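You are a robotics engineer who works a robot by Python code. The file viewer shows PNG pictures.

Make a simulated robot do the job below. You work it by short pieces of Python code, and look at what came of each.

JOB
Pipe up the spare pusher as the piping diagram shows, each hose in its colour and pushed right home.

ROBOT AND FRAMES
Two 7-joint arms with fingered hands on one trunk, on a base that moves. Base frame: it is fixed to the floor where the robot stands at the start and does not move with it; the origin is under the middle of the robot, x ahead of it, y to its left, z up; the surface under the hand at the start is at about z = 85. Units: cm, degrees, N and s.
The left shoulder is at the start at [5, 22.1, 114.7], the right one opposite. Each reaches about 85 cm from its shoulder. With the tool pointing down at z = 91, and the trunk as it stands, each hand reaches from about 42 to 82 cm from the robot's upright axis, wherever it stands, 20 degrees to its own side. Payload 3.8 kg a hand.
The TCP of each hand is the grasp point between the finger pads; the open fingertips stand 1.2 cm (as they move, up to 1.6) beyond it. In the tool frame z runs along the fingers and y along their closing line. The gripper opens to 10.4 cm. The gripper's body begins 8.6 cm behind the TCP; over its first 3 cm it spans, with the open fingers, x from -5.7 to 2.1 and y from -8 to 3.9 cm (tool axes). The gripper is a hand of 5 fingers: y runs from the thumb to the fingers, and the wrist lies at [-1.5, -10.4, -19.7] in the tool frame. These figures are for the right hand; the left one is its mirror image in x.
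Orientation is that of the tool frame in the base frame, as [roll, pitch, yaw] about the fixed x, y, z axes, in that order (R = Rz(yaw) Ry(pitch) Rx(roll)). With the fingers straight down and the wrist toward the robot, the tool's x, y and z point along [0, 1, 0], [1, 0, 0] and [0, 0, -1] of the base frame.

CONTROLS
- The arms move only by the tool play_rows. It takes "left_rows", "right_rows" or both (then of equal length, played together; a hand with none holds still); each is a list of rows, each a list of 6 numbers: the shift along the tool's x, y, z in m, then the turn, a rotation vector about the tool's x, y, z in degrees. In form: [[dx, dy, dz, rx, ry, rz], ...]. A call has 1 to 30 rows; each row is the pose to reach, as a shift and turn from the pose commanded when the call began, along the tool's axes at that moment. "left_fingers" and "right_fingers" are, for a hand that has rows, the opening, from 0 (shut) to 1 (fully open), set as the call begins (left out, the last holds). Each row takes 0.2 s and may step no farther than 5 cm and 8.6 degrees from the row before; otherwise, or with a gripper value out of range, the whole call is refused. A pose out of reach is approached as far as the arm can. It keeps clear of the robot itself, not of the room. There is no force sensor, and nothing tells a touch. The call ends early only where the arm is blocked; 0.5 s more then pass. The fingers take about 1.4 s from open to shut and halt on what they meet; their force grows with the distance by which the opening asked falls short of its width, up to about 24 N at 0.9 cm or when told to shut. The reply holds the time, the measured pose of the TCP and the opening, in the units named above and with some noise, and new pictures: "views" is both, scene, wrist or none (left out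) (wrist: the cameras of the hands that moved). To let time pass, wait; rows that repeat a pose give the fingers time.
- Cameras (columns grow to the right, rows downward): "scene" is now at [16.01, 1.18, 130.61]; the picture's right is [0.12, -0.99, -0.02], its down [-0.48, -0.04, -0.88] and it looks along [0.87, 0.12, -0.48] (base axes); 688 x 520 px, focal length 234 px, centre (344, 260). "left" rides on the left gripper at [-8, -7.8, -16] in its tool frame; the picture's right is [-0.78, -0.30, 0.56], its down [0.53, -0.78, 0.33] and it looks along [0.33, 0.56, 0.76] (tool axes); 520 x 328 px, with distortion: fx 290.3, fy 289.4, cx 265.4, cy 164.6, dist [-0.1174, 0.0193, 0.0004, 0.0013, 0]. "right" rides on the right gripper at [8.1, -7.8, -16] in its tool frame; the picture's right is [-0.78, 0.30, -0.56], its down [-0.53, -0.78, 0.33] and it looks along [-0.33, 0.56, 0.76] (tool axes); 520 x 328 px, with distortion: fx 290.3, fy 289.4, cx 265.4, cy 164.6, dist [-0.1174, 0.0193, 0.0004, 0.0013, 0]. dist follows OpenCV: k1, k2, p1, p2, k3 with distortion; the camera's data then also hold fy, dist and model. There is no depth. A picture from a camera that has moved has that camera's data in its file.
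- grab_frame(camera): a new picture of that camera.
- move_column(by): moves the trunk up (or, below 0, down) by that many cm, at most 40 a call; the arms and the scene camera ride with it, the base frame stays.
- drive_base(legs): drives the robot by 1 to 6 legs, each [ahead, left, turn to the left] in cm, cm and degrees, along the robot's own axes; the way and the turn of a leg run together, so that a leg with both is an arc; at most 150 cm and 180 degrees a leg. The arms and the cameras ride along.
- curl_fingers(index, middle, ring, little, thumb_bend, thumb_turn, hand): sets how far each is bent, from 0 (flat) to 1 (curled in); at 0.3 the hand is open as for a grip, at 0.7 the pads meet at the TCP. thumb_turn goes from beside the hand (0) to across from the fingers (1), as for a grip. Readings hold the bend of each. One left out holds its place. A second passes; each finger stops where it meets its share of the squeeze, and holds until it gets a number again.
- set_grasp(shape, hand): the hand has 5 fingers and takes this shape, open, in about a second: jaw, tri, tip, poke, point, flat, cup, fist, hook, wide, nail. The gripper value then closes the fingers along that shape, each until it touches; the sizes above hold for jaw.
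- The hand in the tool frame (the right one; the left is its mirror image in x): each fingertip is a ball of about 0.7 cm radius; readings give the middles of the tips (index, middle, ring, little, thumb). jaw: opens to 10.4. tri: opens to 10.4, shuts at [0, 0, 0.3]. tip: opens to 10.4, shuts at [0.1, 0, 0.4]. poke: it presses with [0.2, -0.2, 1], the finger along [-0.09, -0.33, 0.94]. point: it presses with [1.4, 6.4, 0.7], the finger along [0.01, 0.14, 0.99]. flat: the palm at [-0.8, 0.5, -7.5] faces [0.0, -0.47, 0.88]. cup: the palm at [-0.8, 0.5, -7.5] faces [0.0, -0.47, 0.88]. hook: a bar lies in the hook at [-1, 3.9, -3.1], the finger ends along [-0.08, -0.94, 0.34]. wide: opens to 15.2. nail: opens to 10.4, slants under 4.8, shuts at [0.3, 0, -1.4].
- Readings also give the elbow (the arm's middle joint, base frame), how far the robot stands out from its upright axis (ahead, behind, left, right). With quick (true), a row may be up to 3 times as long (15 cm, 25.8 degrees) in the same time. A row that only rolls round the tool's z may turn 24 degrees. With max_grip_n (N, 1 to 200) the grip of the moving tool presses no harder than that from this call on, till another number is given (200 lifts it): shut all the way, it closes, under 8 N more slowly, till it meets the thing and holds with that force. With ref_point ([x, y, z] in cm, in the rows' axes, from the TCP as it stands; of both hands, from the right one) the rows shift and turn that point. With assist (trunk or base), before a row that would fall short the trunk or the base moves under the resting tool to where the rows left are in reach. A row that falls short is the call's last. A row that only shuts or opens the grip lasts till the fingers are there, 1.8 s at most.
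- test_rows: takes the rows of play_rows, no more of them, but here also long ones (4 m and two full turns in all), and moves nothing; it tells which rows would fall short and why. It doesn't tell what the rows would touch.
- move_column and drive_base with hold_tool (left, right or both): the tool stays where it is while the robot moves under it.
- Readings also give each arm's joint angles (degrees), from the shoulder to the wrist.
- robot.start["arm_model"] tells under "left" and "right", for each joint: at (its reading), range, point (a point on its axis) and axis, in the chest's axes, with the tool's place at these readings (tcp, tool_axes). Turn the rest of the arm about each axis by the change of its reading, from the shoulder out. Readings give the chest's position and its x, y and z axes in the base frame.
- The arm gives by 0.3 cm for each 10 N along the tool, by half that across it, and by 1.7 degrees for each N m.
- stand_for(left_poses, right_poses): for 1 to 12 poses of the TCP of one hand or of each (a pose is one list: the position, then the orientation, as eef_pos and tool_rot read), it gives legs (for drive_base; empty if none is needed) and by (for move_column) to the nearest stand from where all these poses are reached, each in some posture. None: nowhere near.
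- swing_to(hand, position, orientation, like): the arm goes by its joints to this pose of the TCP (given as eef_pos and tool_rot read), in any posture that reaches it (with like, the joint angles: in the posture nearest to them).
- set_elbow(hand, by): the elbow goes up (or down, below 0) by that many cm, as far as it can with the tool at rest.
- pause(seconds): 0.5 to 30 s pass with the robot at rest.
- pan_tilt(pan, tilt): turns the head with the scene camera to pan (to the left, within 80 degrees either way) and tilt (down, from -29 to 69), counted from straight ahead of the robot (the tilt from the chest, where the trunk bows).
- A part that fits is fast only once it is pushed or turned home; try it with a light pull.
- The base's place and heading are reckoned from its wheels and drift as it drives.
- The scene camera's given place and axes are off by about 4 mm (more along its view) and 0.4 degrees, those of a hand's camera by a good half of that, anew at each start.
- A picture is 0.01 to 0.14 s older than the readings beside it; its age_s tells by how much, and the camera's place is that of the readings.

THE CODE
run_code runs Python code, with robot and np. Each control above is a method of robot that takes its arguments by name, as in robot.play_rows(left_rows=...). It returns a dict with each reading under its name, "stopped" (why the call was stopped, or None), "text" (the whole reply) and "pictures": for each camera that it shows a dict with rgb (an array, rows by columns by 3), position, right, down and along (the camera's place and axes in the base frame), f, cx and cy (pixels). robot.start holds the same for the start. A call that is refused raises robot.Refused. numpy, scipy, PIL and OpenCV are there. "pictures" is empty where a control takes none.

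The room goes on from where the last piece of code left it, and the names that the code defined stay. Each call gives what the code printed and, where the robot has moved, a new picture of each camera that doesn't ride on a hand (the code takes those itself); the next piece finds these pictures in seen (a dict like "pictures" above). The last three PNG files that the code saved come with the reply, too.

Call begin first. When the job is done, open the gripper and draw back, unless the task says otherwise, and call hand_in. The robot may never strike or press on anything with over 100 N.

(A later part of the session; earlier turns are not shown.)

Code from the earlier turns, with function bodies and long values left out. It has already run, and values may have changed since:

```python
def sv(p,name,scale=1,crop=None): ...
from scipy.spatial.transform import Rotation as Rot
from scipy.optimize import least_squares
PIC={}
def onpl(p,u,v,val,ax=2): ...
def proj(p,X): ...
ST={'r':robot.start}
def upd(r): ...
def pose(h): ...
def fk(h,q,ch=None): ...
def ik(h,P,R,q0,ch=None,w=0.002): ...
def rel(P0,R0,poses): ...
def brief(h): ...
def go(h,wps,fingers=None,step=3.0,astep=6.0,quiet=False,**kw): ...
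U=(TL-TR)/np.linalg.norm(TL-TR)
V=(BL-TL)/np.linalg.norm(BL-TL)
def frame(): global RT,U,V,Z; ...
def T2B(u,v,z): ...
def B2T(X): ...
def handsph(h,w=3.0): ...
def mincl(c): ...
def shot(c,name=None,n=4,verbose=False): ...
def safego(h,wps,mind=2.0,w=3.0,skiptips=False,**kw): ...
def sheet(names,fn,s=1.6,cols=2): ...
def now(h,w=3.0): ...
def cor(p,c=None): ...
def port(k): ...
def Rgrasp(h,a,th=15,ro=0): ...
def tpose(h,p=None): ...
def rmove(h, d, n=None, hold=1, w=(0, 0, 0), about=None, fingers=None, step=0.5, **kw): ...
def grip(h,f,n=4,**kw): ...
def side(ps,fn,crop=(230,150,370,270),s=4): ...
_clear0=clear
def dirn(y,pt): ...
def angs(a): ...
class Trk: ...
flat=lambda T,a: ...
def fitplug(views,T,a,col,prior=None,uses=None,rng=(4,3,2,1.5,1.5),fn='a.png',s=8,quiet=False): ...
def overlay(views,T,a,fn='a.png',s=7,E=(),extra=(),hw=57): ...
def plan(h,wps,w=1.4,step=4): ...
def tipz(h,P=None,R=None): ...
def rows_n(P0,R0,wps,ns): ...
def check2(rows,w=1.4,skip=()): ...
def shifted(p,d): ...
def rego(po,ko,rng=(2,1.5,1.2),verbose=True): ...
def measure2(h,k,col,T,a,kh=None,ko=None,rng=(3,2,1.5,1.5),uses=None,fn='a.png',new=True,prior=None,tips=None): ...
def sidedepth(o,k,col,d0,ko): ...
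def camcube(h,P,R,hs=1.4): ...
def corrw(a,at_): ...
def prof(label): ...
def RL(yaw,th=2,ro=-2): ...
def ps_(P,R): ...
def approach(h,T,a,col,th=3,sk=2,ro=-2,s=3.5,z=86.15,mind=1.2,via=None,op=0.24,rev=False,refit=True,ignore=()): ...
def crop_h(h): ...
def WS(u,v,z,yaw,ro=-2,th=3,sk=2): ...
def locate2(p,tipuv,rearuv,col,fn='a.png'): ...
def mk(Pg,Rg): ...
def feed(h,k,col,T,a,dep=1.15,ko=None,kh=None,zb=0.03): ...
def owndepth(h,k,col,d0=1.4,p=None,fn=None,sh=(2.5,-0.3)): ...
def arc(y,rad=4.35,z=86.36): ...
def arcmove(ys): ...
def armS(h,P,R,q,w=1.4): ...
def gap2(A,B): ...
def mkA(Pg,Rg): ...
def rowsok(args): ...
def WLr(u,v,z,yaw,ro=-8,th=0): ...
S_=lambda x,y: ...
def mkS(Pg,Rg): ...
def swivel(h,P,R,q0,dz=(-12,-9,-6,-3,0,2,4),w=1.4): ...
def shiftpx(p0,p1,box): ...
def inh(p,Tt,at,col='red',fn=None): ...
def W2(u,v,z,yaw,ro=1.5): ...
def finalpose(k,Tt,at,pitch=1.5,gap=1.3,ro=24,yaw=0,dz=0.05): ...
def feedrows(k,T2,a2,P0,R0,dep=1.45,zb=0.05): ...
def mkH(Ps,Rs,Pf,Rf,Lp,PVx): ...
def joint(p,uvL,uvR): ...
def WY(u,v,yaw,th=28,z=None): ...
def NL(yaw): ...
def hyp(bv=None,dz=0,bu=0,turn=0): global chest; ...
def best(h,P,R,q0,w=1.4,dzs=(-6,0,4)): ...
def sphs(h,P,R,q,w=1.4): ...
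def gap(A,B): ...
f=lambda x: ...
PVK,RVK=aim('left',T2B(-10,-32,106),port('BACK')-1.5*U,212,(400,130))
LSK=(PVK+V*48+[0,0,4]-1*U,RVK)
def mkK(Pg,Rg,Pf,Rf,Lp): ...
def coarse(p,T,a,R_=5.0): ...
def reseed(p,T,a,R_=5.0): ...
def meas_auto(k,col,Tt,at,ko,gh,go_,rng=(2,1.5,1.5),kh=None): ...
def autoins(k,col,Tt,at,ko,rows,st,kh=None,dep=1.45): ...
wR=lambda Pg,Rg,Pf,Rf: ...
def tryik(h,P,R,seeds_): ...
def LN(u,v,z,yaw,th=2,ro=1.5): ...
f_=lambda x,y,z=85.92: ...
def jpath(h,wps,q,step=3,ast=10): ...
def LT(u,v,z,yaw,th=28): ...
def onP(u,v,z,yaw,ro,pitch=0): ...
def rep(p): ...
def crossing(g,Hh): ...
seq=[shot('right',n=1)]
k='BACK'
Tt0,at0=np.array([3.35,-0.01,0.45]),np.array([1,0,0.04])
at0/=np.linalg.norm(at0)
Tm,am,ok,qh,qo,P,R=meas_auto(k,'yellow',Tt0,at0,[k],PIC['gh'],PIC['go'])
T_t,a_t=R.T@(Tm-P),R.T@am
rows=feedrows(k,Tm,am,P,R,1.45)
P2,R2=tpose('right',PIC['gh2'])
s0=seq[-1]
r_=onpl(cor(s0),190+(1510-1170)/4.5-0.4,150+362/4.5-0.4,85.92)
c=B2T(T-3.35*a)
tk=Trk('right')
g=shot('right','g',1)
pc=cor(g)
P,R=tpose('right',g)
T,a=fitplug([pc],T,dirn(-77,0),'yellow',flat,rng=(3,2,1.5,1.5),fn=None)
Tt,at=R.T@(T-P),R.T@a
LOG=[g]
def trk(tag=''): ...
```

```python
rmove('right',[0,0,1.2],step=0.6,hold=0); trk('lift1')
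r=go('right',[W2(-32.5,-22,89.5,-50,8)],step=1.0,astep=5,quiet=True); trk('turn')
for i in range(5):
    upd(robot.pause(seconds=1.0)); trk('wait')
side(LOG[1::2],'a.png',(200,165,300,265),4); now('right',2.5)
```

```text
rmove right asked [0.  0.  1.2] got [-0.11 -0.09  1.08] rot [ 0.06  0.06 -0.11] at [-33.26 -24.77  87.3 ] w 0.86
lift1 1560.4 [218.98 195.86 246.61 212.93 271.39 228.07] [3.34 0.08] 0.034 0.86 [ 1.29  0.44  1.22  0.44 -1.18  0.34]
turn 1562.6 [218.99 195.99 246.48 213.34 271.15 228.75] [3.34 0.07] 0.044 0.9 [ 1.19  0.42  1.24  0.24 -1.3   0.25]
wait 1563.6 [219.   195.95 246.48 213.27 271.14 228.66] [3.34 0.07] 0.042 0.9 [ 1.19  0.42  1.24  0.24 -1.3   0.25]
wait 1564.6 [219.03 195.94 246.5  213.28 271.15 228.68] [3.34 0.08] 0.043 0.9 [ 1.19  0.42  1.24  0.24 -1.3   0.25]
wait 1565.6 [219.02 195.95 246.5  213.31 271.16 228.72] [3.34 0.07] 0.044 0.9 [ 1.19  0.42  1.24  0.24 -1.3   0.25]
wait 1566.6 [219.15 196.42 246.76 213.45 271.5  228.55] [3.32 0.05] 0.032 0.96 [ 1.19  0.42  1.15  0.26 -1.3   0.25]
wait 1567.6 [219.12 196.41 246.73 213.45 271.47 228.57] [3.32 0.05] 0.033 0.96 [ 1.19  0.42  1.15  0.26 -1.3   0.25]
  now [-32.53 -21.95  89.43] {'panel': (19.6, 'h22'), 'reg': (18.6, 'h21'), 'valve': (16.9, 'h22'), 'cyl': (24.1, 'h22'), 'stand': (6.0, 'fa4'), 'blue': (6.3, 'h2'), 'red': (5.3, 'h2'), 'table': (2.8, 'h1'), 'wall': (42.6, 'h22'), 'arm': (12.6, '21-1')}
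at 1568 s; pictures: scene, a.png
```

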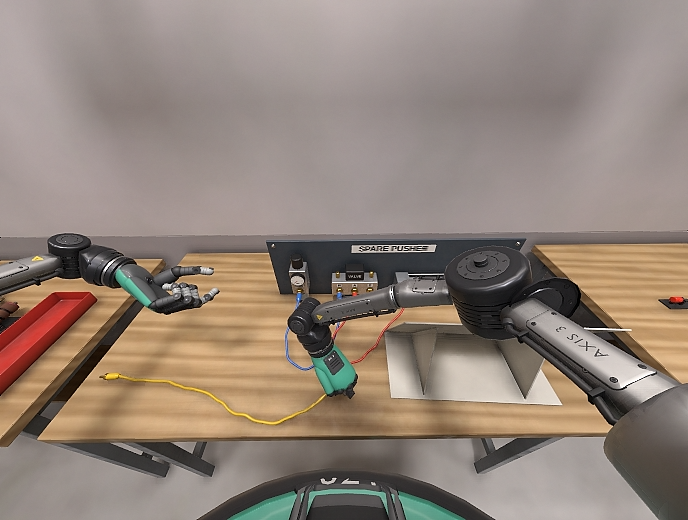

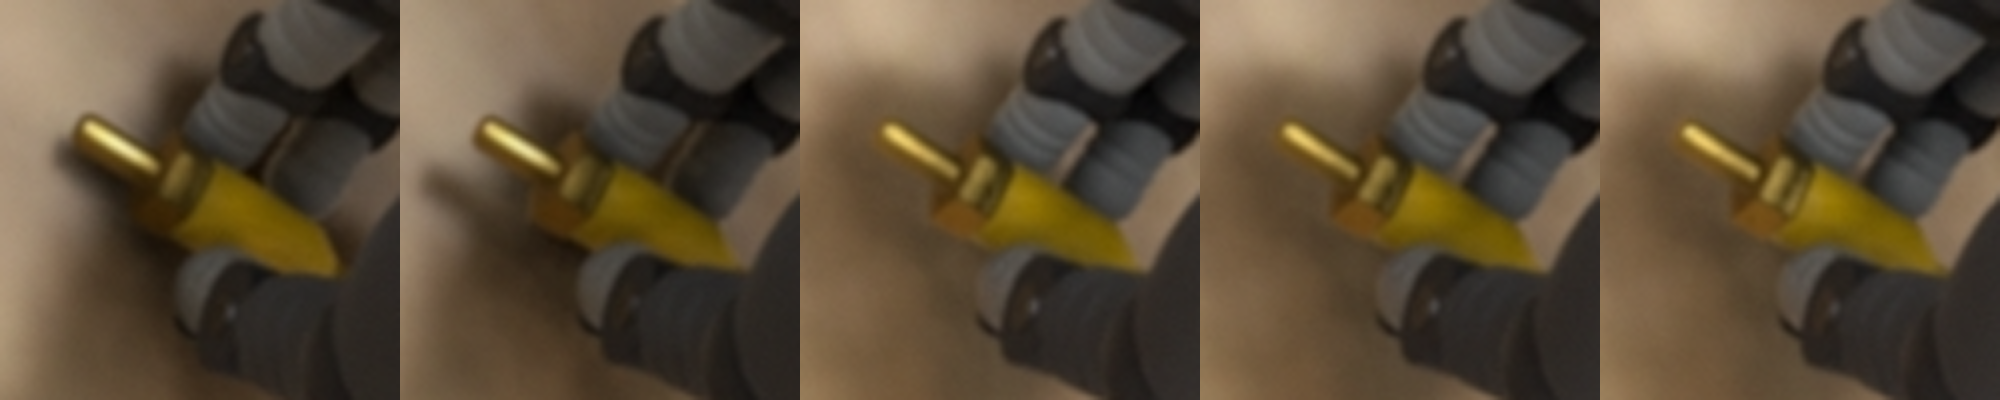

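```python
k='BACK'; _,Tt,at=inh(LOG[-1],Tt,at,'yellow'); print(Tt,at)
Pf,Rf=finalpose(k,Tt,at,1.5,1.7,24,0,0.1); Pf=Pf+0.17*V
P0,R0=pose('right'); L0=pose('left')
W=[W2(-26,-23,99,-50,8),W2(-16.5,-34,104.5,-20,18),(Pf+RT@np.array([-2.6,10,9.5]),Rf),(Pf+RT@np.array([-1.2,-2.0,2.0]),Rf),(Pf-0.3*U,Rf),(Pf,Rf)]
rr=rows_n(P0,R0,W,[5,5,7,6,2,1])
ll=rows_n(*L0,[L0,LSK,(PVK+V*12+[0,0,2],RVK),(PVK,RVK)],[5,5,11,5])
print(len(rr),len(ll)); check2({'right':rr,'left':ll},skip=('blue','red'))
print(camcube('right',Pf+2.6*U,Rf)[:,2].min(),camcube('right',Pf,Rf)[:,[0,2]].T)
```

```text
[3.32 0.05 0.42] [1.   0.03 0.04]
26 26
0 ('r', [-31.2, -22.2, 91.3], np.float64(0.0), {}) ('l', [-24.0, 4.1, 115.9], np.float64(0.0), {}) arm 12.4
1 ('r', [-29.9, -22.4, 93.3], np.float64(0.0), {}) ('l', [-24.0, 4.1, 115.9], np.float64(0.0), {}) arm 12.3
2 ('r', [-28.6, -22.6, 95.2], np.float64(0.0), {}) ('l', [-24.0, 4.1, 115.9], np.float64(0.0), {}) arm 12.4
3 ('r', [-27.3, -22.8, 97.1], np.float64(0.0), {}) ('l', [-24.0, 4.1, 115.9], np.float64(0.0), {}) arm 12.9
4 ('r', [-26.0, -23.0, 99.0], np.float64(0.0), {}) ('l', [-24.0, 4.1, 115.9], np.float64(0.0), {}) arm 13.6
5 ('r', [-24.1, -25.2, 100.1], np.float64(0.0), {}) ('l', [-22.3, 2.7, 114.8], np.float64(0.0), {}) arm 15.1
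6 ('r', [-22.2, -27.4, 101.2], np.float64(0.0), {}) ('l', [-20.6, 1.3, 113.7], np.float64(0.0), {}) arm 16.9
7 ('r', [-20.3, -29.6, 102.3], np.float64(0.0), {}) ('l', [-18.9, -0.1, 112.6], np.float64(0.0), {}) arm 19.0
8 ('r', [-18.4, -31.8, 103.4], np.float64(0.0), {}) ('l', [-17.2, -1.6, 111.5], np.float64(0.0), {}) arm 21.4
9 ('r', [-16.5, -34.0, 104.5], np.float64(0.0), {}) ('l', [-15.5, -3.0, 110.4], np.float64(0.0), {}) arm 23.9
10 ('r', [-16.1, -37.0, 104.2], np.float64(0.0), {}) ('l', [-15.4, -6.2, 110.2], np.float64(0.0), {}) arm 23.9
11 ('r', [-15.6, -40.0, 103.9], np.float64(0.0), {}) ('l', [-15.4, -9.5, 110.0], np.float64(0.0), {}) arm 23.9
12 ('r', [-15.2, -43.0, 103.5], np.float64(0.0), {}) ('l', [-15.3, -12.8, 109.8], np.float64(0.0), {}) arm 24.0
13 ('r', [-14.8, -46.0, 103.2], np.float64(0.0), {}) ('l', [-15.2, -16.1, 109.6], np.float64(0.0), {}) arm 24.1
14 ('r', [-14.4, -49.0, 102.9], np.float64(0.0), {}) ('l', [-15.1, -19.3, 109.5], np.float64(0.0), {}) arm 24.2
15 ('r', [-13.9, -52.0, 102.6], np.float64(0.0), {}) ('l', [-15.0, -22.6, 109.3], np.float64(0.0), {}) arm 24.2
16 ('r', [-13.5, -55.0, 102.3], np.float64(0.0), {}) ('l', [-14.9, -25.9, 109.1], np.float64(0.0), {}) arm 24.3
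17 ('r', [-13.3, -57.0, 101.0], np.float64(0.0), {}) ('l', [-14.8, -29.2, 108.9], np.float64(0.0), {}) arm 22.7
18 ('r', [-13.0, -59.0, 99.8], np.float64(0.0), {}) ('l', [-14.7, -32.4, 108.7], np.float64(0.0), {}) arm 21.1
19 ('r', [-12.8, -61.0, 98.5], np.float64(0.0), {}) ('l', [-14.6, -35.7, 108.5], np.float64(0.0), {}) arm 19.4
20 ('r', [-12.6, -63.0, 97.3], np.float64(0.0), {}) ('l', [-14.5, -39.0, 108.4], np.float64(0.0), {}) arm 17.8
21 ('r', [-12.3, -65.0, 96.0], np.float64(0.0), {}) ('l', [-14.5, -41.4, 108.0], np.float64(0.0), {}) arm 17.1
22 ('r', [-12.1, -67.0, 94.8], np.float64(0.0), {}) ('l', [-14.5, -43.8, 107.6], np.float64(0.0), {}) arm 16.3
23 ('r', [-11.7, -66.0, 93.8], np.float64(0.0), {'panel': (2.8, 'h22')}) ('l', [-14.5, -46.2, 107.2], np.float64(0.0), {}) arm 13.1
24 ('r', [-11.2, -65.0, 92.8], np.float64(0.0), {'panel': (1.8, 'h22')}) ('l', [-14.5, -48.6, 106.8], np.float64(0.0), {}) arm 9.8
25 ('r', [-10.9, -65.0, 92.8], np.float64(0.0), {'panel': (1.6, 'h22'), 'cyl': (2.8, 'h14')}) ('l', [-14.5, -51.0, 106.4], np.float64(0.0), {}) arm 8.1
{'right': array([  81.8 ,   43.88, -117.2 ,   53.81,  -90.03,   58.07,  -76.15]), 'left': array([ 70.47,  -7.23, -97.8 ,  40.13, -25.89,  42.45, -39.22])}
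110.66297935639967 [[ -2.32  -1.64  -3.85  -3.17  -4.55  -3.86  -6.08  -5.39]
 [110.74 113.19 110.66 113.12 111.67 114.12 111.59 114.04]]
at 1568 s; pictures: none, as the robot has not moved
```

```python
def stage(rr,ll,i0,i1):
    st={'right':pose('right'),'left':pose('left')}
    rows={'right':rr[i0:i1],'left':ll[i0:i1]}
    args={h+'_rows':rel(*st[h],rows[h]) for h in rows}; assert rowsok(args)
    r=upd(robot.play_rows(**args)); assert not r.get('stopped'); return r
stage(rr,ll,0,5); trk('s1'); stage(rr,ll,5,10); trk('s2'); now('right',1.4); brief('right')
side(LOG[-3:],'a.png',(200,165,300,265),5)
```

```text
right_rows 5 2.33 0.09
left_rows 5 0.0 0.0
s1 1568.9 [219.1  196.92 246.84 213.65 271.66 228.46] [3.31 0.02] 0.021 0.96 [ 1.19  0.42  1.19  0.39 -1.3   0.25]
right_rows 5 3.11 6.32
left_rows 5 2.47 0.08
s2 1571.2 [218.65 197.73 246.58 214.13 271.53 228.64] [ 3.31 -0.05] 0.01 0.95 [ 1.2   0.45  1.2   0.38 -1.3   0.25]
  now [-16.4  -33.88 104.43] {'panel': (13.2, 'h22'), 'reg': (22.3, 'h8'), 'valve': (11.6, 'h0'), 'cyl': (13.7, 'h0'), 'stand': (5.2, 'h13'), 'blue': (16.1, 'h2'), 'red': (12.8, 'h0'), 'table': (17.6, 'h1'), 'wall': (28.1, 'h22'), 'arm': (23.4, '21-1')}
right pos [71.03, -33.25, 104.43] rot [-162.4, -2.7, -12.3] w 0.95 q [95.8, 21.6, -112.2, 81.9, -88.9, 89.1, -12.9] elb [52.73, -55.31, 136.55] t 1571.2
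at 1571 s; pictures: scene, a.png
```

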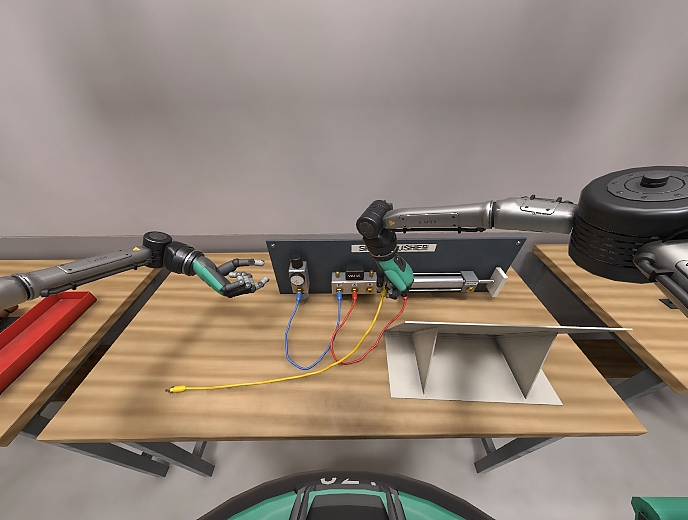

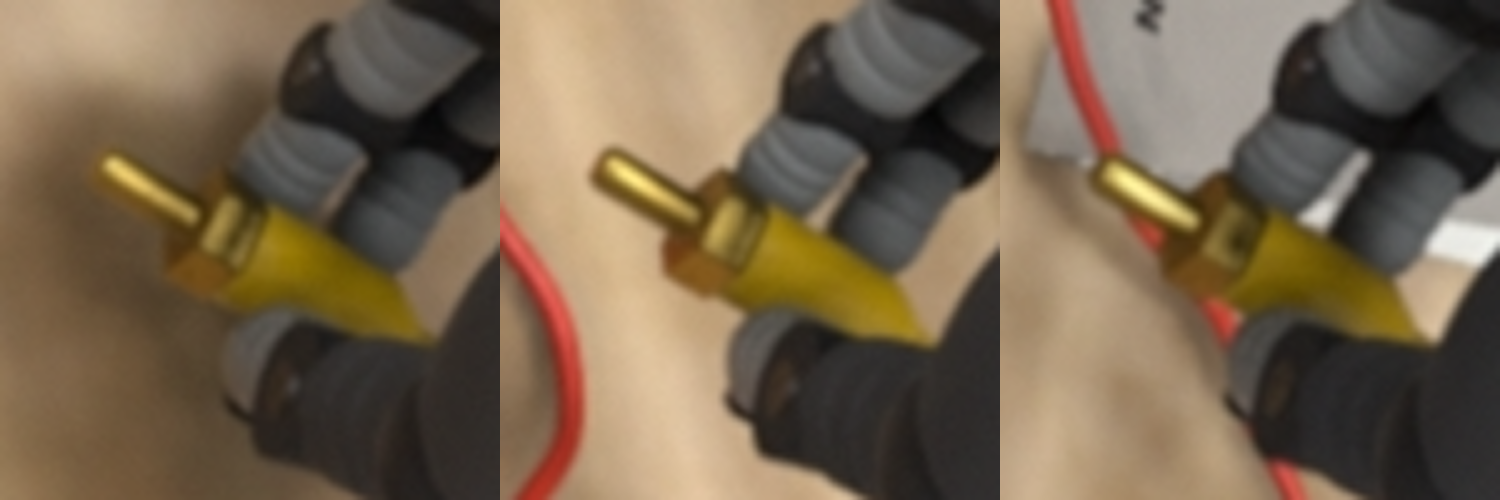

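```python
trk('r0')
upd(robot.pause(seconds=0.8)); trk('r1')
```

```text
r0 1571.2 [218.68 197.71 246.59 214.17 271.52 228.73] [ 3.31 -0.04] 0.012 0.95 [ 1.2   0.45  1.2   0.38 -1.3   0.25]
r1 1572.0 [218.67 197.71 246.58 214.15 271.51 228.69] [ 3.31 -0.04] 0.011 0.95 [ 1.2   0.45  1.2   0.38 -1.3   0.25]
at 1572 s; pictures: scene
```

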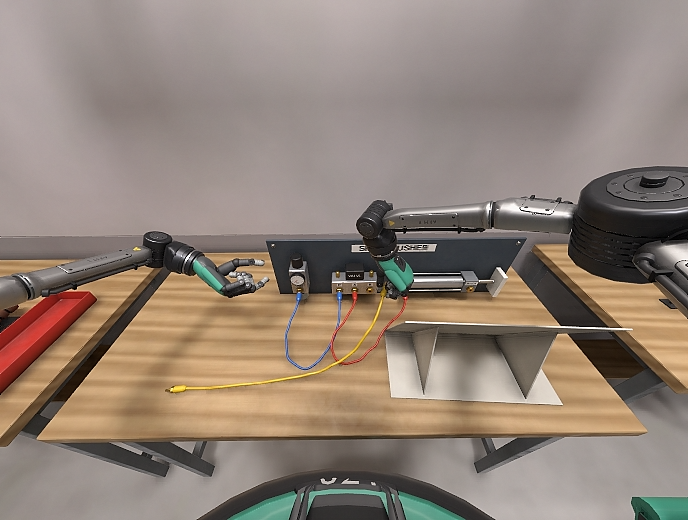

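```python
stage(rr,ll,10,17); trk('s3'); now('right',1.4)
pl=shot('left',n=1); sv(pl,'b.png',2); side(LOG[-2:],'a.png',(200,165,300,265),5)
```

```text
right_rows 7 3.12 3.0
left_rows 7 3.28 0.08
Traceback (most recent call last):
  File "code321", line 8, in trk
    p=shot('right',n=1); LOG.append(p); px,T1,a1=inh(p,Tt,at,'yellow'); print(tag,ST['r']['time'],px,T1[:2],round(a1[1],3),ST['r']['right_gripper_width'],np.array(ST['r']['right_fingertips'])[[0,1,4],1:].ravel())
                                                 ~~~^^^^^^^^^^^^^^^^^^
  File "code205", line 4, in inh
    T,a=fitplug([pc],P+R@Tt,R@at,col,prior,rng=(3,2,1.5,1.2),fn=fn,quiet=True)
        ~~~~~~~^^^^^^^^^^^^^^^^^^^^^^^^^^^^^^^^^^^^^^^^^^^^^^^^^^^^^^^^^^^^^^^
  File "code54", line 57, in fitplug
    so=least_squares(f,x,x_scale=[.1,.1,.1,2,2]); x=so.x
  File "code54", line 55, in f
    r=np.concatenate(r); r=np.sign(r)*np.sqrt(2*np.log1p(r*r/2))
ValueError: need at least one array to concatenate
at 1575 s; pictures: scene
```

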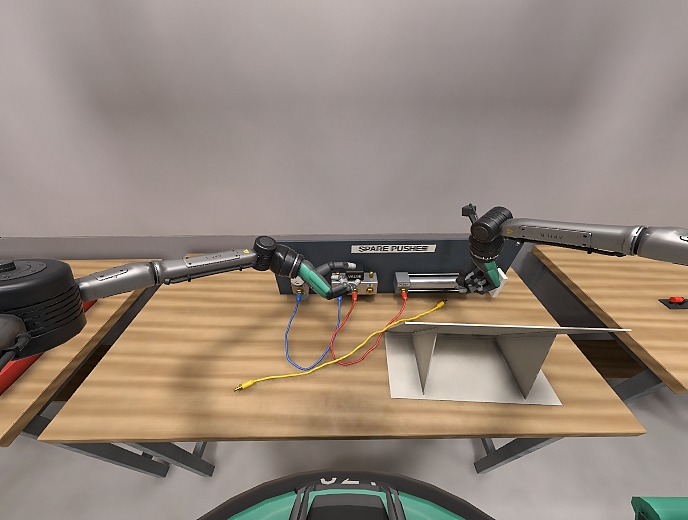

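```python
brief('right'); now('right',1.4)
pr=shot('right','r0',1); pl=shot('left','l0',1); sheet(['r0','l0'],'a.png',s=1.8)
ps=cor(dict(shot('scene',n=2),cam='scene')); sv(ps,'b.png',5,(220,260,520,410))
```

```text
right pos [76.18, -53.99, 102.23] rot [-155.9, -4.3, 7.0] w 0.41 q [95.8, 50.7, -116.0, 83.6, -97.8, 72.1, -55.7] elb [46.13, -68.36, 135.98] t 1574.6
  now [-13.52 -55.05 102.23] {'panel': (10.8, 'h22'), 'reg': (41.7, 'h8'), 'valve': (21.5, 'h2'), 'cyl': (8.4, 'h0'), 'stand': (8.1, 'h11'), 'blue': (32.1, 'h2'), 'red': (14.2, 'h2'), 'table': (15.3, 'h1'), 'wall': (26.3, 'h22'), 'arm': (24.3, '8-1')}
at 1575 s; pictures: a.png, b.png
```

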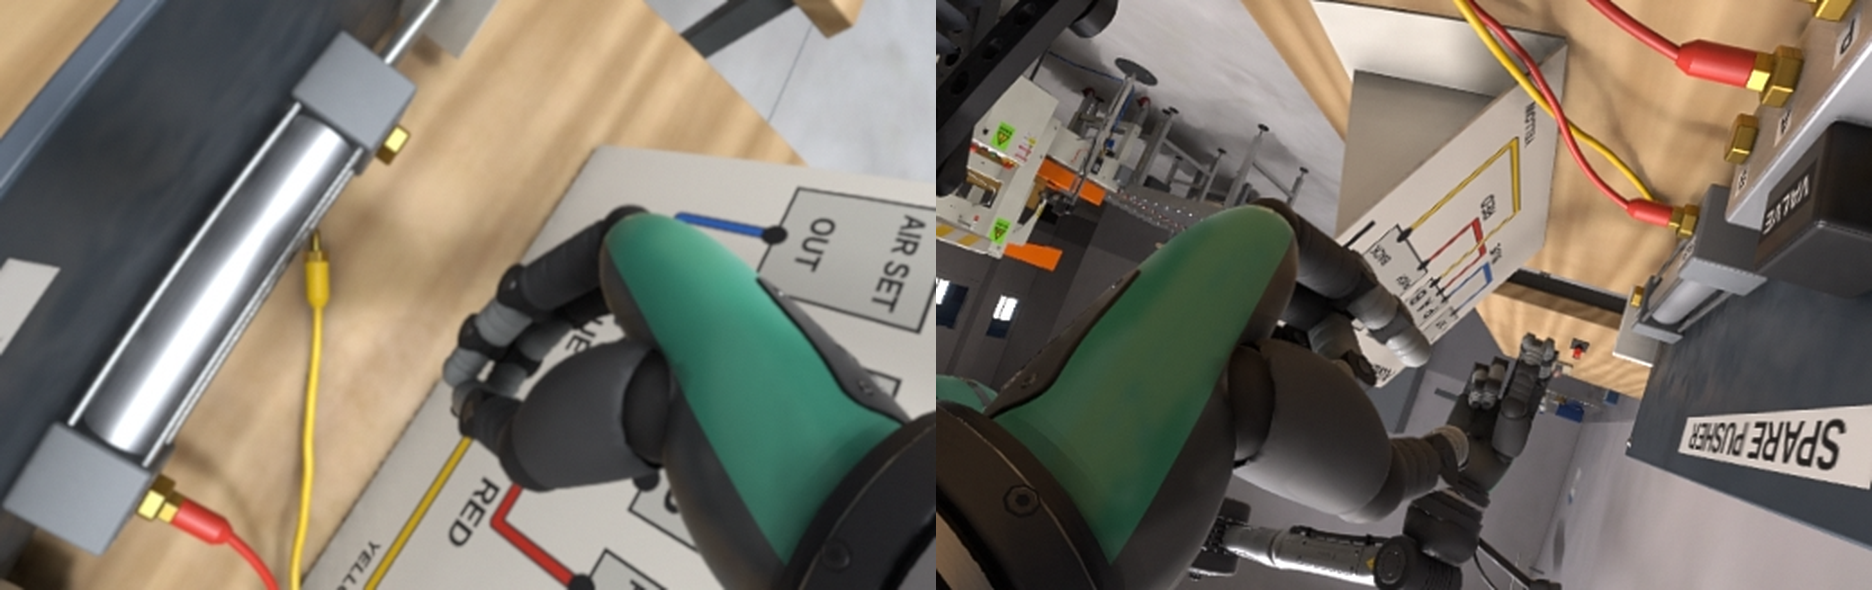

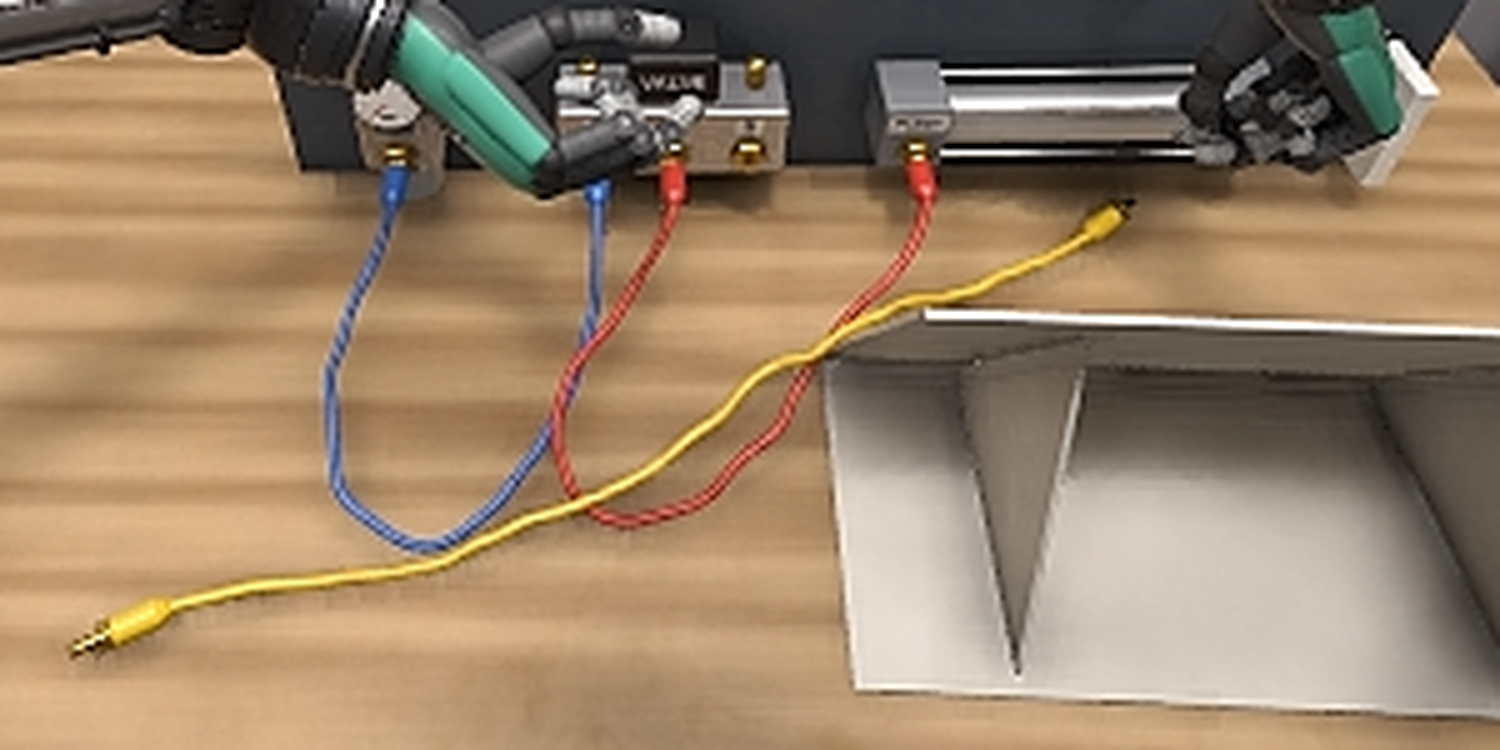

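```python
pc=cor(pr); t_=onpl(pc,313/1.8,233/1.8,85.92); r_=onpl(pc,318/1.8,308/1.8,85.92); print(B2T(t_),B2T(r_),angs(t_-r_),np.linalg.norm(t_-r_))
sv(pl,'a.png',5,(270,0,440,140))
print('stand foot corners',B2T(onpl(ps,220+822/5,260+361/5,85.3)),B2T(onpl(ps,220+856/5,260+688/5,85.3)), 'right cam', B2T(onpl(pc,597/1.8,146/1.8,85.3)))
print(proj(cor(pl),np.array([T2B(-16,-35.6,85.3),T2B(-31,-35.6,111.6)])))
```

```text
[ -4.59 -59.1   85.92] [ -7.51 -55.2   85.92] (np.float64(-53.16660279047685), np.float64(0.0)) 4.874102449830495
stand foot corners [-16.9  -35.82  85.3 ] [-35.55 -34.76  85.3 ] right cam [-18.44 -77.61  85.3 ]
[[352.01  21.21]
 [155.47 197.  ]]
at 1575 s; pictures: a.png
```

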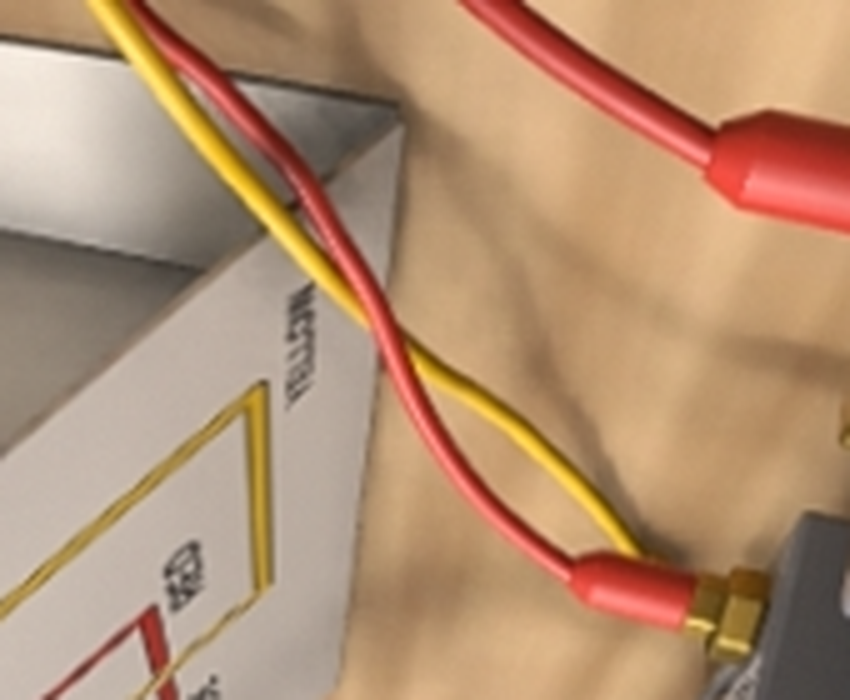

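```python
bv=B2T(np.r_[ST['r']['robot x, y, heading'][:2],0])[1]; q0=np.array(ST['r']['right_joint angles'])
print(ST['r']['chest position'] if 'chest position' in ST['r'] else '', [ (k_,ST['r'][k_]) for k_ in ST['r'] if 'stand' in k_ or 'out' in k_])
def bestq(h,P,R,q0,dzs=(0,3,6)):
    q0,e,ea=ik(h,P,R,q0,w=0.01)
    if e+ea>0.3: return 'unreach %.1f'%(e+ea)
    z0=fk(h,q0)[2][3][2]; o=[]
    for d in dzs:
        def f(q):
            p,Rr,pts=fk(h,q); return np.r_[p-P,np.degrees(Rot.from_matrix(Rr@R.T).as_rotvec())*0.3,(pts[3][2]-z0-d)*0.3,(q-q0)*0.001]
        q=least_squares(f,q0).x; c=_clear0(h,P,R,1.4,q); o.append((round(fk(h,q)[2][3][2]),round(q[2]),c['stand']))
    return 'q4 %d'%q0[3],o
for yaw in (0,15):
    P,R=W2(-12.3,-64,86.3,yaw,2); print('yaw',yaw,{k_:v for k_,v in _clear0('right',P,R,2.5,None).items() if v[0]<4},camcube('right',P,R)[:,0].max().round(1))
    for b_ in (bv,-35,-48):
        for dz in (-8,-4,0,4):
            hyp(b_,dz); print('  ',round(b_),dz,bestq('right',P,R,q0))
hyp()
```

```text
[17.95, -27.86, 135.17] [("left joints allow a turn about the tool's z of", [60.0, -260.0]), ("right joints allow a turn about the tool's z of", [70.0, -80.0]), ('stands out', [55.2, 38.0, 45.2, 50.4])]
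yaw 0 {'panel': (1.5, 'h22'), 'stand': (2.3, 'h11'), 'table': (-0.1, 'h1')} -2.5
   -23 -8 ('q4 66', [(124, -125, (1.4, 'fa4')), (127, -144, (2.3, 'h11')), (130, -168, (2.3, 'h11'))])
   -23 -4 ('q4 59', [(126, -125, (2.1, 'fa4')), (129, -147, (2.3, 'h11')), (131, -180, (2.3, 'h11'))])
   -23 0 ('q4 50', [(127, -125, (2.3, 'h11')), (130, -155, (2.3, 'h11')), (131, -179, (2.3, 'h11'))])
   -23 4 ('q4 37', [(127, -125, (2.3, 'h11')), (130, -176, (2.3, 'h11')), (131, -178, (2.3, 'h11'))])
   -35 -8 ('q4 69', [(124, -123, (2.3, 'h11')), (127, -138, (2.3, 'h11')), (130, -157, (2.3, 'h11'))])
   -35 -4 ('q4 62', [(125, -124, (2.3, 'h11')), (128, -142, (2.3, 'h11')), (131, -168, (2.3, 'h11'))])
   -35 0 ('q4 54', [(127, -124, (2.3, 'h11')), (130, -147, (2.3, 'h11')), (132, -180, (2.3, 'h11'))])
   -35 4 ('q4 42', [(127, -125, (2.3, 'h11')), (130, -164, (2.3, 'h11')), (132, -180, (2.3, 'h11'))])
   -48 -8 ('q4 60', [(122, -121, (2.3, 'h11')), (125, -136, (2.3, 'h11')), (128, -157, (2.3, 'h11'))])
   -48 -4 ('q4 52', [(124, -122, (2.3, 'h11')), (127, -141, (2.3, 'h11')), (130, -176, (2.3, 'h11'))])
   -48 0 ('q4 42', [(125, -123, (2.3, 'h11')), (128, -152, (2.3, 'h11')), (130, -181, (2.3, 'h11'))])
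   -48 4 unreach 0.3
yaw 15 {'panel': (3.8, 'h22'), 'stand': (2.8, 'h11'), 'table': (-0.1, 'h1')} -5.0
   -23 -8 ('q4 73', [(125, -127, (0.7, 'fa4')), (128, -144, (2.3, 'fa5')), (131, -163, (2.8, 'h11'))])
   -23 -4 ('q4 67', [(127, -127, (1.7, 'fa4')), (130, -147, (2.8, 'h11')), (133, -177, (2.8, 'h11'))])
   -23 0 ('q4 59', [(128, -128, (2.3, 'fa5')), (131, -152, (2.8, 'h11')), (133, -180, (2.8, 'h11'))])
   -23 4 ('q4 49', [(129, -128, (2.5, 'fa5')), (132, -167, (2.8, 'h11')), (133, -178, (2.8, 'h11'))])
   -35 -8 ('q4 77', [(125, -125, (1.6, 'fa4')), (128, -139, (2.8, 'h11')), (131, -154, (2.8, 'h11'))])
   -35 -4 ('q4 71', [(126, -126, (2.3, 'fa4')), (129, -141, (2.8, 'h11')), (132, -161, (2.8, 'h11'))])
   -35 0 ('q4 63', [(128, -126, (2.8, 'h11')), (131, -145, (2.8, 'h11')), (134, -178, (2.8, 'h11'))])
   -35 4 ('q4 53', [(129, -127, (2.8, 'h11')), (132, -153, (2.8, 'h11')), (133, -180, (2.8, 'h11'))])
   -48 -8 ('q4 70', [(124, -122, (2.3, 'fa4')), (127, -135, (2.8, 'h11')), (130, -151, (2.8, 'h11'))])
   -48 -4 ('q4 63', [(125, -123, (2.6, 'fa4')), (128, -139, (2.8, 'h11')), (131, -159, (2.8, 'h11'))])
   -48 0 ('q4 54', [(126, -124, (2.8, 'h11')), (129, -144, (2.8, 'h11')), (132, -179, (2.8, 'h11'))])
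   -48 4 ('q4 43', [(127, -126, (2.7, 'fa4')), (130, -157, (2.8, 'h11')), (132, -183, (2.8, 'h11'))])
at 1575 s; pictures: none, as the robot has not moved
```

```python
pc=cor(pr); print([B2T(onpl(pc,x/1.8,y/1.8,z)).round(1).tolist() for x,y,z in [(318,320,85.7),(317,350,85.7),(313,400,86),(308,450,86.5),(305,500,87.3),(300,560,88.3)]])
print(handsph('right',0.2).round(1).tolist())
q0=np.array(ST['r']['right_joint angles']); res=[]
A_,B_=(-7.3,-53.0),(-13.3,-55.0)
for yaw in (-20,0,20,40):
  for th in (5,12,20,28):
    for ro in (-10,0,10,20):
        R=Rgrasp('right',dirn(yaw,0),th,ro); m=[]
        for (u,v) in (A_,B_):
            P=T2B(u,v,86.5); q,e,ea=ik('right',P,R,q0,w=0.01); c=_clear0('right',P,R,0.2,q)
            m.append((round(e+ea,1),)+mincl({k_:v_ for k_,v_ in c.items() if k_ not in('table','blue')}))
        res.append((min(m[0][2],m[1][2])-5*(m[0][0]+m[1][0]),yaw,th,ro,m))
res.sort(key=lambda x:-x[0])
for x in res[:10]: print(x)
```

```text
[[-7.9, -54.5, 85.7], [-8.9, -52.9, 85.7], [-10.4, -50.0, 86.0], [-11.8, -47.2, 86.5], [-13.1, -44.6, 87.3], [-14.6, -41.6, 88.3]]
[[0.9, 0.8, 0.4, 0.8], [-0.9, 0.8, 0.4, 0.8], [0.0, -0.8, 0.2, 0.8], [0.9, 2.0, -2.0, 1.0], [-0.9, 2.0, -2.0, 1.0], [0.9, 3.4, -4.5, 1.1], [-0.9, 3.4, -4.5, 1.1], [0.0, -1.8, -1.8, 1.2], [0.0, -3.4, -4.5, 1.6], [0.2, -3.5, -7.5, 2.3], [-2.6, 1.5, -3.8, 1.1], [-4.2, 1.2, -4.8, 1.1], [-2.6, 3.2, -5.5, 1.2], [-4.4, 2.8, -6.2, 1.2], [0.6, 2.2, -8.3, 1.8], [-1.8, 2.2, -8.3, 1.8], [-4.0, 1.8, -8.6, 1.8], [-0.3, -1.5, -10.3, 2.6], [-3.2, -1.5, -10.3, 2.6], [-1.5, -5.0, -12.6, 3.8], [-1.5, -7.5, -16.0, 4.5], [-1.5, -10.4, -19.7, 5.8], [8.5, -8.4, -16.9, 3.2], [5.5, -9.5, -18.0, 1.5]]
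(np.float64(-0.1), 20, 12, 10, [(np.float64(0.0), 'cyl', -0.1, 'h5'), (np.float64(0.0), 'stand', 0.7, 'fa5')])
(np.float64(-0.1), 20, 20, 20, [(np.float64(0.0), 'cyl', 0.8, 'h5'), (np.float64(0.0), 'stand', -0.1, 'fa6')])
(np.float64(-0.7), 0, 12, 20, [(np.float64(0.0), 'panel', -0.7, 'h22'), (np.float64(0.0), 'stand', -0.3, 'h13')])
(np.float64(-0.7), 0, 20, 0, [(np.float64(0.0), 'stand', 1.7, 'fa4'), (np.float64(0.0), 'stand', -0.7, 'h21')])
(np.float64(-0.7), 20, 12, 20, [(np.float64(0.1), 'cyl', -0.2, 'h14'), (np.float64(0.0), 'stand', 0.9, 'h11')])
(np.float64(-0.8), 40, 5, 0, [(np.float64(0.0), 'cyl', -0.8, 'h14'), (np.float64(0.0), 'stand', -0.8, 'h21')])
(np.float64(-0.9), 20, 12, 0, [(np.float64(0.0), 'cyl', 0.0, 'h5'), (np.float64(0.0), 'stand', -0.9, 'h21')])
(np.float64(-1.0), 20, 5, 0, [(np.float64(0.1), 'cyl', -0.5, 'h5'), (np.float64(0.0), 'stand', 1.1, 'fa5')])
(np.float64(-1.0), 40, 12, 10, [(np.float64(0.0), 'cyl', -1.0, 'h14'), (np.float64(0.0), 'stand', 0.3, 'fa6')])
(np.float64(-1.2), 0, 12, 0, [(np.float64(0.1), 'panel', -0.7, 'h22'), (np.float64(0.0), 'stand', 0.1, 'h11')])
at 1575 s; pictures: none, as the robot has not moved
```

```python
def scan(u,v,yaws,ths,ros,z=86.4,w=0.2,top=6):
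    res=[]
    for yaw in yaws:
      for th in ths:
        for ro in ros:
            R=Rgrasp('right',dirn(yaw,0),th,ro); P=T2B(u,v,z)
            c=_clear0('right',P,R,w,None); m=mincl({k_:v_ for k_,v_ in c.items() if k_ not in('table','blue')})
            if m[1]<0.5: continue
            q,e,ea=ik('right',P,R,q0,w=0.01)
            if e+ea>0.3: continue
            c=_clear0('right',P,R,w,q); res.append((m[1],yaw,th,ro,{k_:v_ for k_,v_ in c.items() if v_[0]<3 and k_!='table'},round(fk('right',q)[2][3][2])))
    res.sort(key=lambda x:-min(v_[0] for v_ in x[4].values()) if x[4] else -3)
    print(u,v)
    for x in res[:top]: print('  ',x)
for (u,v) in [(-7.6,-52.3),(-8.8,-50.3),(-13,-54)]:
    scan(u,v,(0,12,24,36),(5,12,18,24,30),(0,6,12,18))
```

```text
-7.6 -52.3
   (2.7, 0, 24, 18, {'cyl': (2.7, 'h5'), 'stand': (1.8, 'fa4')}, 127)
   (1.6, 0, 18, 18, {'panel': (1.6, 'h22'), 'cyl': (2.2, 'h5'), 'stand': (2.9, 'fa4')}, 127)
   (2.5, 0, 24, 12, {'cyl': (2.5, 'h5'), 'stand': (1.6, 'fa4')}, 126)
   (1.8, 12, 24, 18, {'cyl': (1.8, 'h5'), 'stand': (1.6, 'fa5')}, 127)
   (1.5, 0, 18, 0, {'panel': (1.5, 'h22'), 'cyl': (1.9, 'h5'), 'stand': (1.9, 'fa4')}, 126)
   (1.5, 0, 18, 6, {'panel': (1.5, 'h22'), 'cyl': (2.0, 'h5'), 'stand': (2.4, 'fa4')}, 126)
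-8.8 -50.3
   (2.7, 0, 18, 18, {'panel': (2.8, 'h22'), 'stand': (2.7, 'fa4')}, 127)
   (2.7, 0, 18, 12, {'panel': (2.7, 'h22'), 'stand': (2.5, 'fa4'), 'red': (2.9, 'h8')}, 127)
   (2.4, 12, 18, 18, {'cyl': (2.4, 'h5'), 'stand': (2.5, 'fa4')}, 127)
   (2.3, 12, 18, 12, {'cyl': (2.3, 'h5'), 'stand': (2.2, 'fa5')}, 127)
   (2.2, 0, 18, 6, {'panel': (2.7, 'h22'), 'stand': (2.1, 'fa4'), 'red': (2.2, 'h9')}, 126)
   (1.9, 12, 12, 6, {'panel': (2.3, 'h22'), 'cyl': (1.9, 'h5'), 'stand': (2.7, 'fa4'), 'red': (2.6, 'h9')}, 127)
-13 -54
   (2.7, 36, 5, 18, {'stand': (2.6, 'fa5')}, 129)
   (2.0, 24, 5, 12, {'stand': (2.0, 'h11')}, 129)
   (2.0, 24, 5, 18, {'stand': (2.0, 'h11')}, 129)
   (2.6, 36, 5, 12, {'stand': (1.9, 'fa5')}, 129)
   (1.9, 24, 5, 6, {'stand': (1.6, 'fa5')}, 129)
   (1.4, 12, 5, 12, {'stand': (1.4, 'h11')}, 128)
at 1575 s; pictures: none, as the robot has not moved
```

```python
now('right',10.4)
upd(robot.set_grasp(shape='tip',hand='right')); grip('right',0,7,max_grip_n=5)
def RS(u,v,z,yaw,th,ro): return (T2B(u,v,z),Rgrasp('right',dirn(yaw,0),th,ro))
wps=[RS(-12,-52,97,0,18,14),RS(-9.3,-51.3,90,0,19,14),RS(-8.0,-51.2,86.9,0,19,14),RS(-10.3,-52,86.6,3,12,13),RS(-12.4,-53,86.6,10,4,12)]
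plan('right',wps,w=0.2,step=2.5)
```

```text
now [-13.52 -55.05 102.23] {'panel': (10.8, 'h22'), 'reg': (38.1, 'h7'), 'valve': (18.8, 'h2'), 'cyl': (7.3, 'h0'), 'stand': (8.1, 'h11'), 'blue': (29.0, 'h2'), 'red': (13.1, 'h2'), 'table': (13.4, 'h1'), 'wall': (26.3, 'h22'), 'arm': (20.8, '7-1')}
grip 0.01 [0.7, 0.99, 1.0, 1.0, 0.7, 1.0] [[0.32, 0.3, 0.46], [-0.84, -0.29, -5.69], [-0.04, -0.67, 0.35]]
[-13. -54. 101.] [  94.   49. -118.   86. -104.   70.  -46.] [-44. -66. 135.] 0.0 {}
[-12. -53.  99.] [  93.   46. -119.   87. -111.   69.  -36.] [-43. -65. 135.] 0.0 {}
[-12. -52.  97.] [  90.   43. -120.   87. -118.   69.  -26.] [-42. -63. 134.] 0.0 {}
[-11. -52.  95.] [  88.   41. -121.   84. -119.   67.  -26.] [-42. -63. 133.] 0.0 {'cyl': (4.5, 'h0')}
[-11. -52.  94.] [  86.   38. -121.   80. -119.   65.  -25.] [-41. -62. 132.] 0.0 {'cyl': (3.8, 'h0'), 'stand': (4.7, 'h13')}
[-10. -51.  92.] [  83.   36. -121.   75. -119.   63.  -26.] [-41. -60. 131.] 0.0 {'panel': (4.6, 'h22'), 'cyl': (3.2, 'h0'), 'stand': (4.4, 'h13')}
[ -9. -51.  90.] [  81.   33. -120.   71. -119.   61.  -26.] [-40. -59. 129.] 0.0 {'panel': (3.6, 'h22'), 'cyl': (2.7, 'h0'), 'stand': (4.1, 'h13'), 'red': (4.6, 'h8'), 'table': (3.2, 'h1')}
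[ -9. -51.  88.] [  78.   31. -120.   66. -118.   59.  -27.] [-40. -58. 128.] 0.0 {'panel': (2.9, 'h22'), 'cyl': (2.5, 'h3'), 'stand': (3.7, 'fa5'), 'red': (4.0, 'h8'), 'table': (1.7, 'h1')}
[ -8. -51.  87.] [  76.   28. -120.   60. -118.   57.  -29.] [-39. -57. 127.] 0.0 {'panel': (2.3, 'h22'), 'cyl': (2.5, 'h5'), 'stand': (2.8, 'fa4'), 'red': (3.8, 'h8'), 'table': (0.1, 'h1')}
[-10. -52.  87.] [  77.   30. -120.   62. -114.   59.  -38.] [-40. -58. 127.] 0.0 {'panel': (2.5, 'h22'), 'cyl': (4.0, 'h5'), 'stand': (2.6, 'h11'), 'red': (4.8, 'h8'), 'table': (-0.1, 'h1')}
[-12. -53.  87.] [  78.   31. -121.   63. -111.   61.  -51.] [-40. -58. 128.] 0.0 {'panel': (2.8, 'h22'), 'cyl': (4.8, 'h14'), 'stand': (1.9, 'h11'), 'table': (0.0, 'h1')}
at 1581 s; pictures: scene
```

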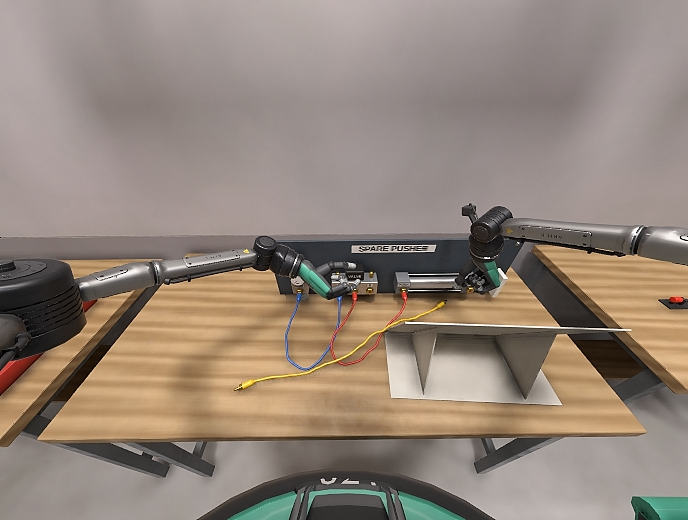

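```python
r=safego('right',wps[:2],mind=1.5,w=0.2,step=2); assert r
now('right',0.2); pr=shot('right','r0',1); pl=shot('left','l0',1); sheet(['r0','l0'],'a.png',s=1.8)
```

```text
path: worst clearance ('cyl', 2.7, 'h0', 5) ik err 0.01 q end [  80.63   33.14 -120.48   70.63 -118.9    60.57  -25.95]
right pos [79.91, -49.78, 90.09] rot [-165.0, -18.2, 1.5] w 0.01 q [79.7, 32.6, -120.3, 69.6, -118.8, 60.0, -26.2] elb [50.07, -60.99, 129.79] t 1582.7
  now [ -9.35 -51.27  90.09] {'panel': (3.6, 'h22'), 'reg': (31.1, 'h21'), 'valve': (14.3, 'h8'), 'cyl': (2.7, 'h0'), 'stand': (4.1, 'h13'), 'blue': (24.3, 'h21'), 'red': (4.7, 'h8'), 'table': (3.3, 'h1'), 'wall': (26.6, 'h22'), 'arm': (12.2, '21-1')}
at 1583 s; pictures: scene, a.png
```

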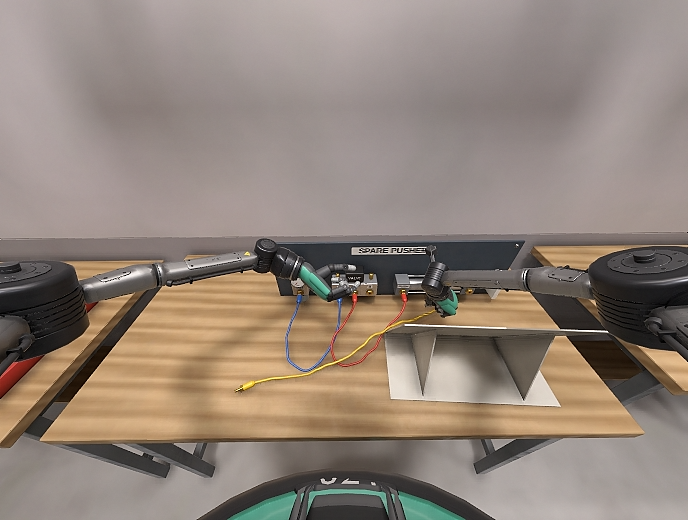

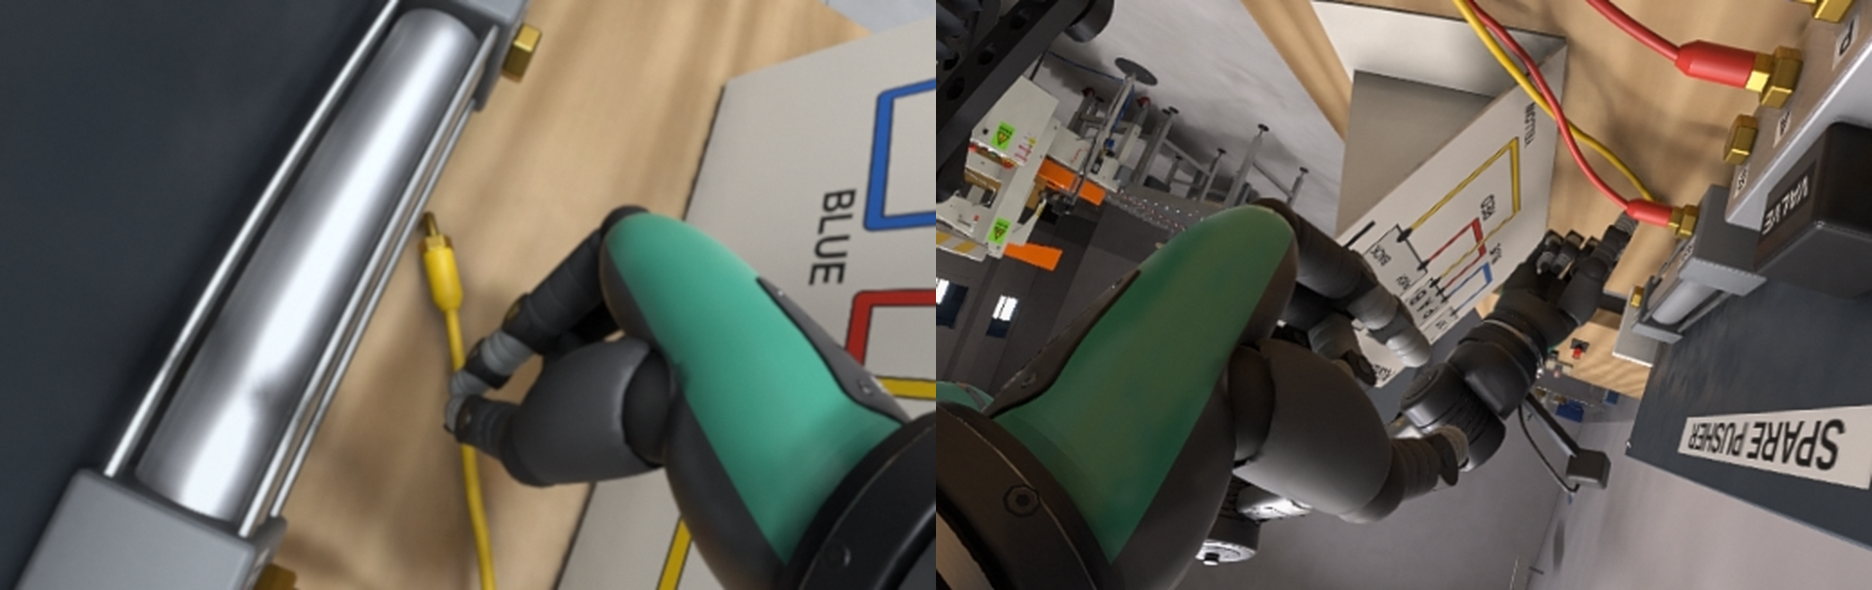

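```python
pc=cor(pr); Hh=np.array([onpl(pc,x/1.8,y/1.8,z) for x,y,z in [(452,318,85.8),(458,355,85.8),(470,460,86.3),(478,520,86.8)]]); print(B2T(Hh).round(1).tolist())
P,R=wps[2]; f=np.array(ST['r']['right_fingertips'])[[0,4]]; print(B2T(P+f@R.T))
tk=Trk('right'); tk.to(*RS(-8.0,-51.2,88.3,0,19,14),step=0.8); tk.to(*RS(-8.0,-51.2,86.75,0,19,14),step=0.5); now('right',0.2); print(tipz('right'))
pr=shot('right','r0',1); pl=shot('left','l0',1); sheet(['r0','l0'],'a.png',s=1.8)
```

```text
[[-7.6, -54.9, 85.8], [-8.5, -53.4, 85.8], [-10.6, -49.2, 86.3], [-11.7, -47.0, 86.8]]
[[ -7.55 -51.41  86.51]
 [ -7.92 -50.47  86.73]]
to [ -8.  -51.2  88.3] meas-target [-0.03 -0.03  0.03] [-0.12  0.04 -0.04] [0.15 0.14 0.1 ] w 0.01
to [ -8.   -51.2   86.75] meas-target [ 0.07 -0.04  0.02] [ 0.   -0.02  0.07] [-0.33  0.18  0.05] w 0.01
  now [ -8.   -51.22  86.82] {'panel': (2.3, 'h22'), 'reg': (30.1, 'h21'), 'valve': (12.6, 'h21'), 'cyl': (2.5, 'h5'), 'stand': (2.7, 'fa4'), 'blue': (21.9, 'h21'), 'red': (3.8, 'h8'), 'table': (0.0, 'h1'), 'wall': (25.3, 'h22'), 'arm': (12.0, '21-1')}
[86.38 91.81 86.6 ]
at 1585 s; pictures: scene, a.png
```

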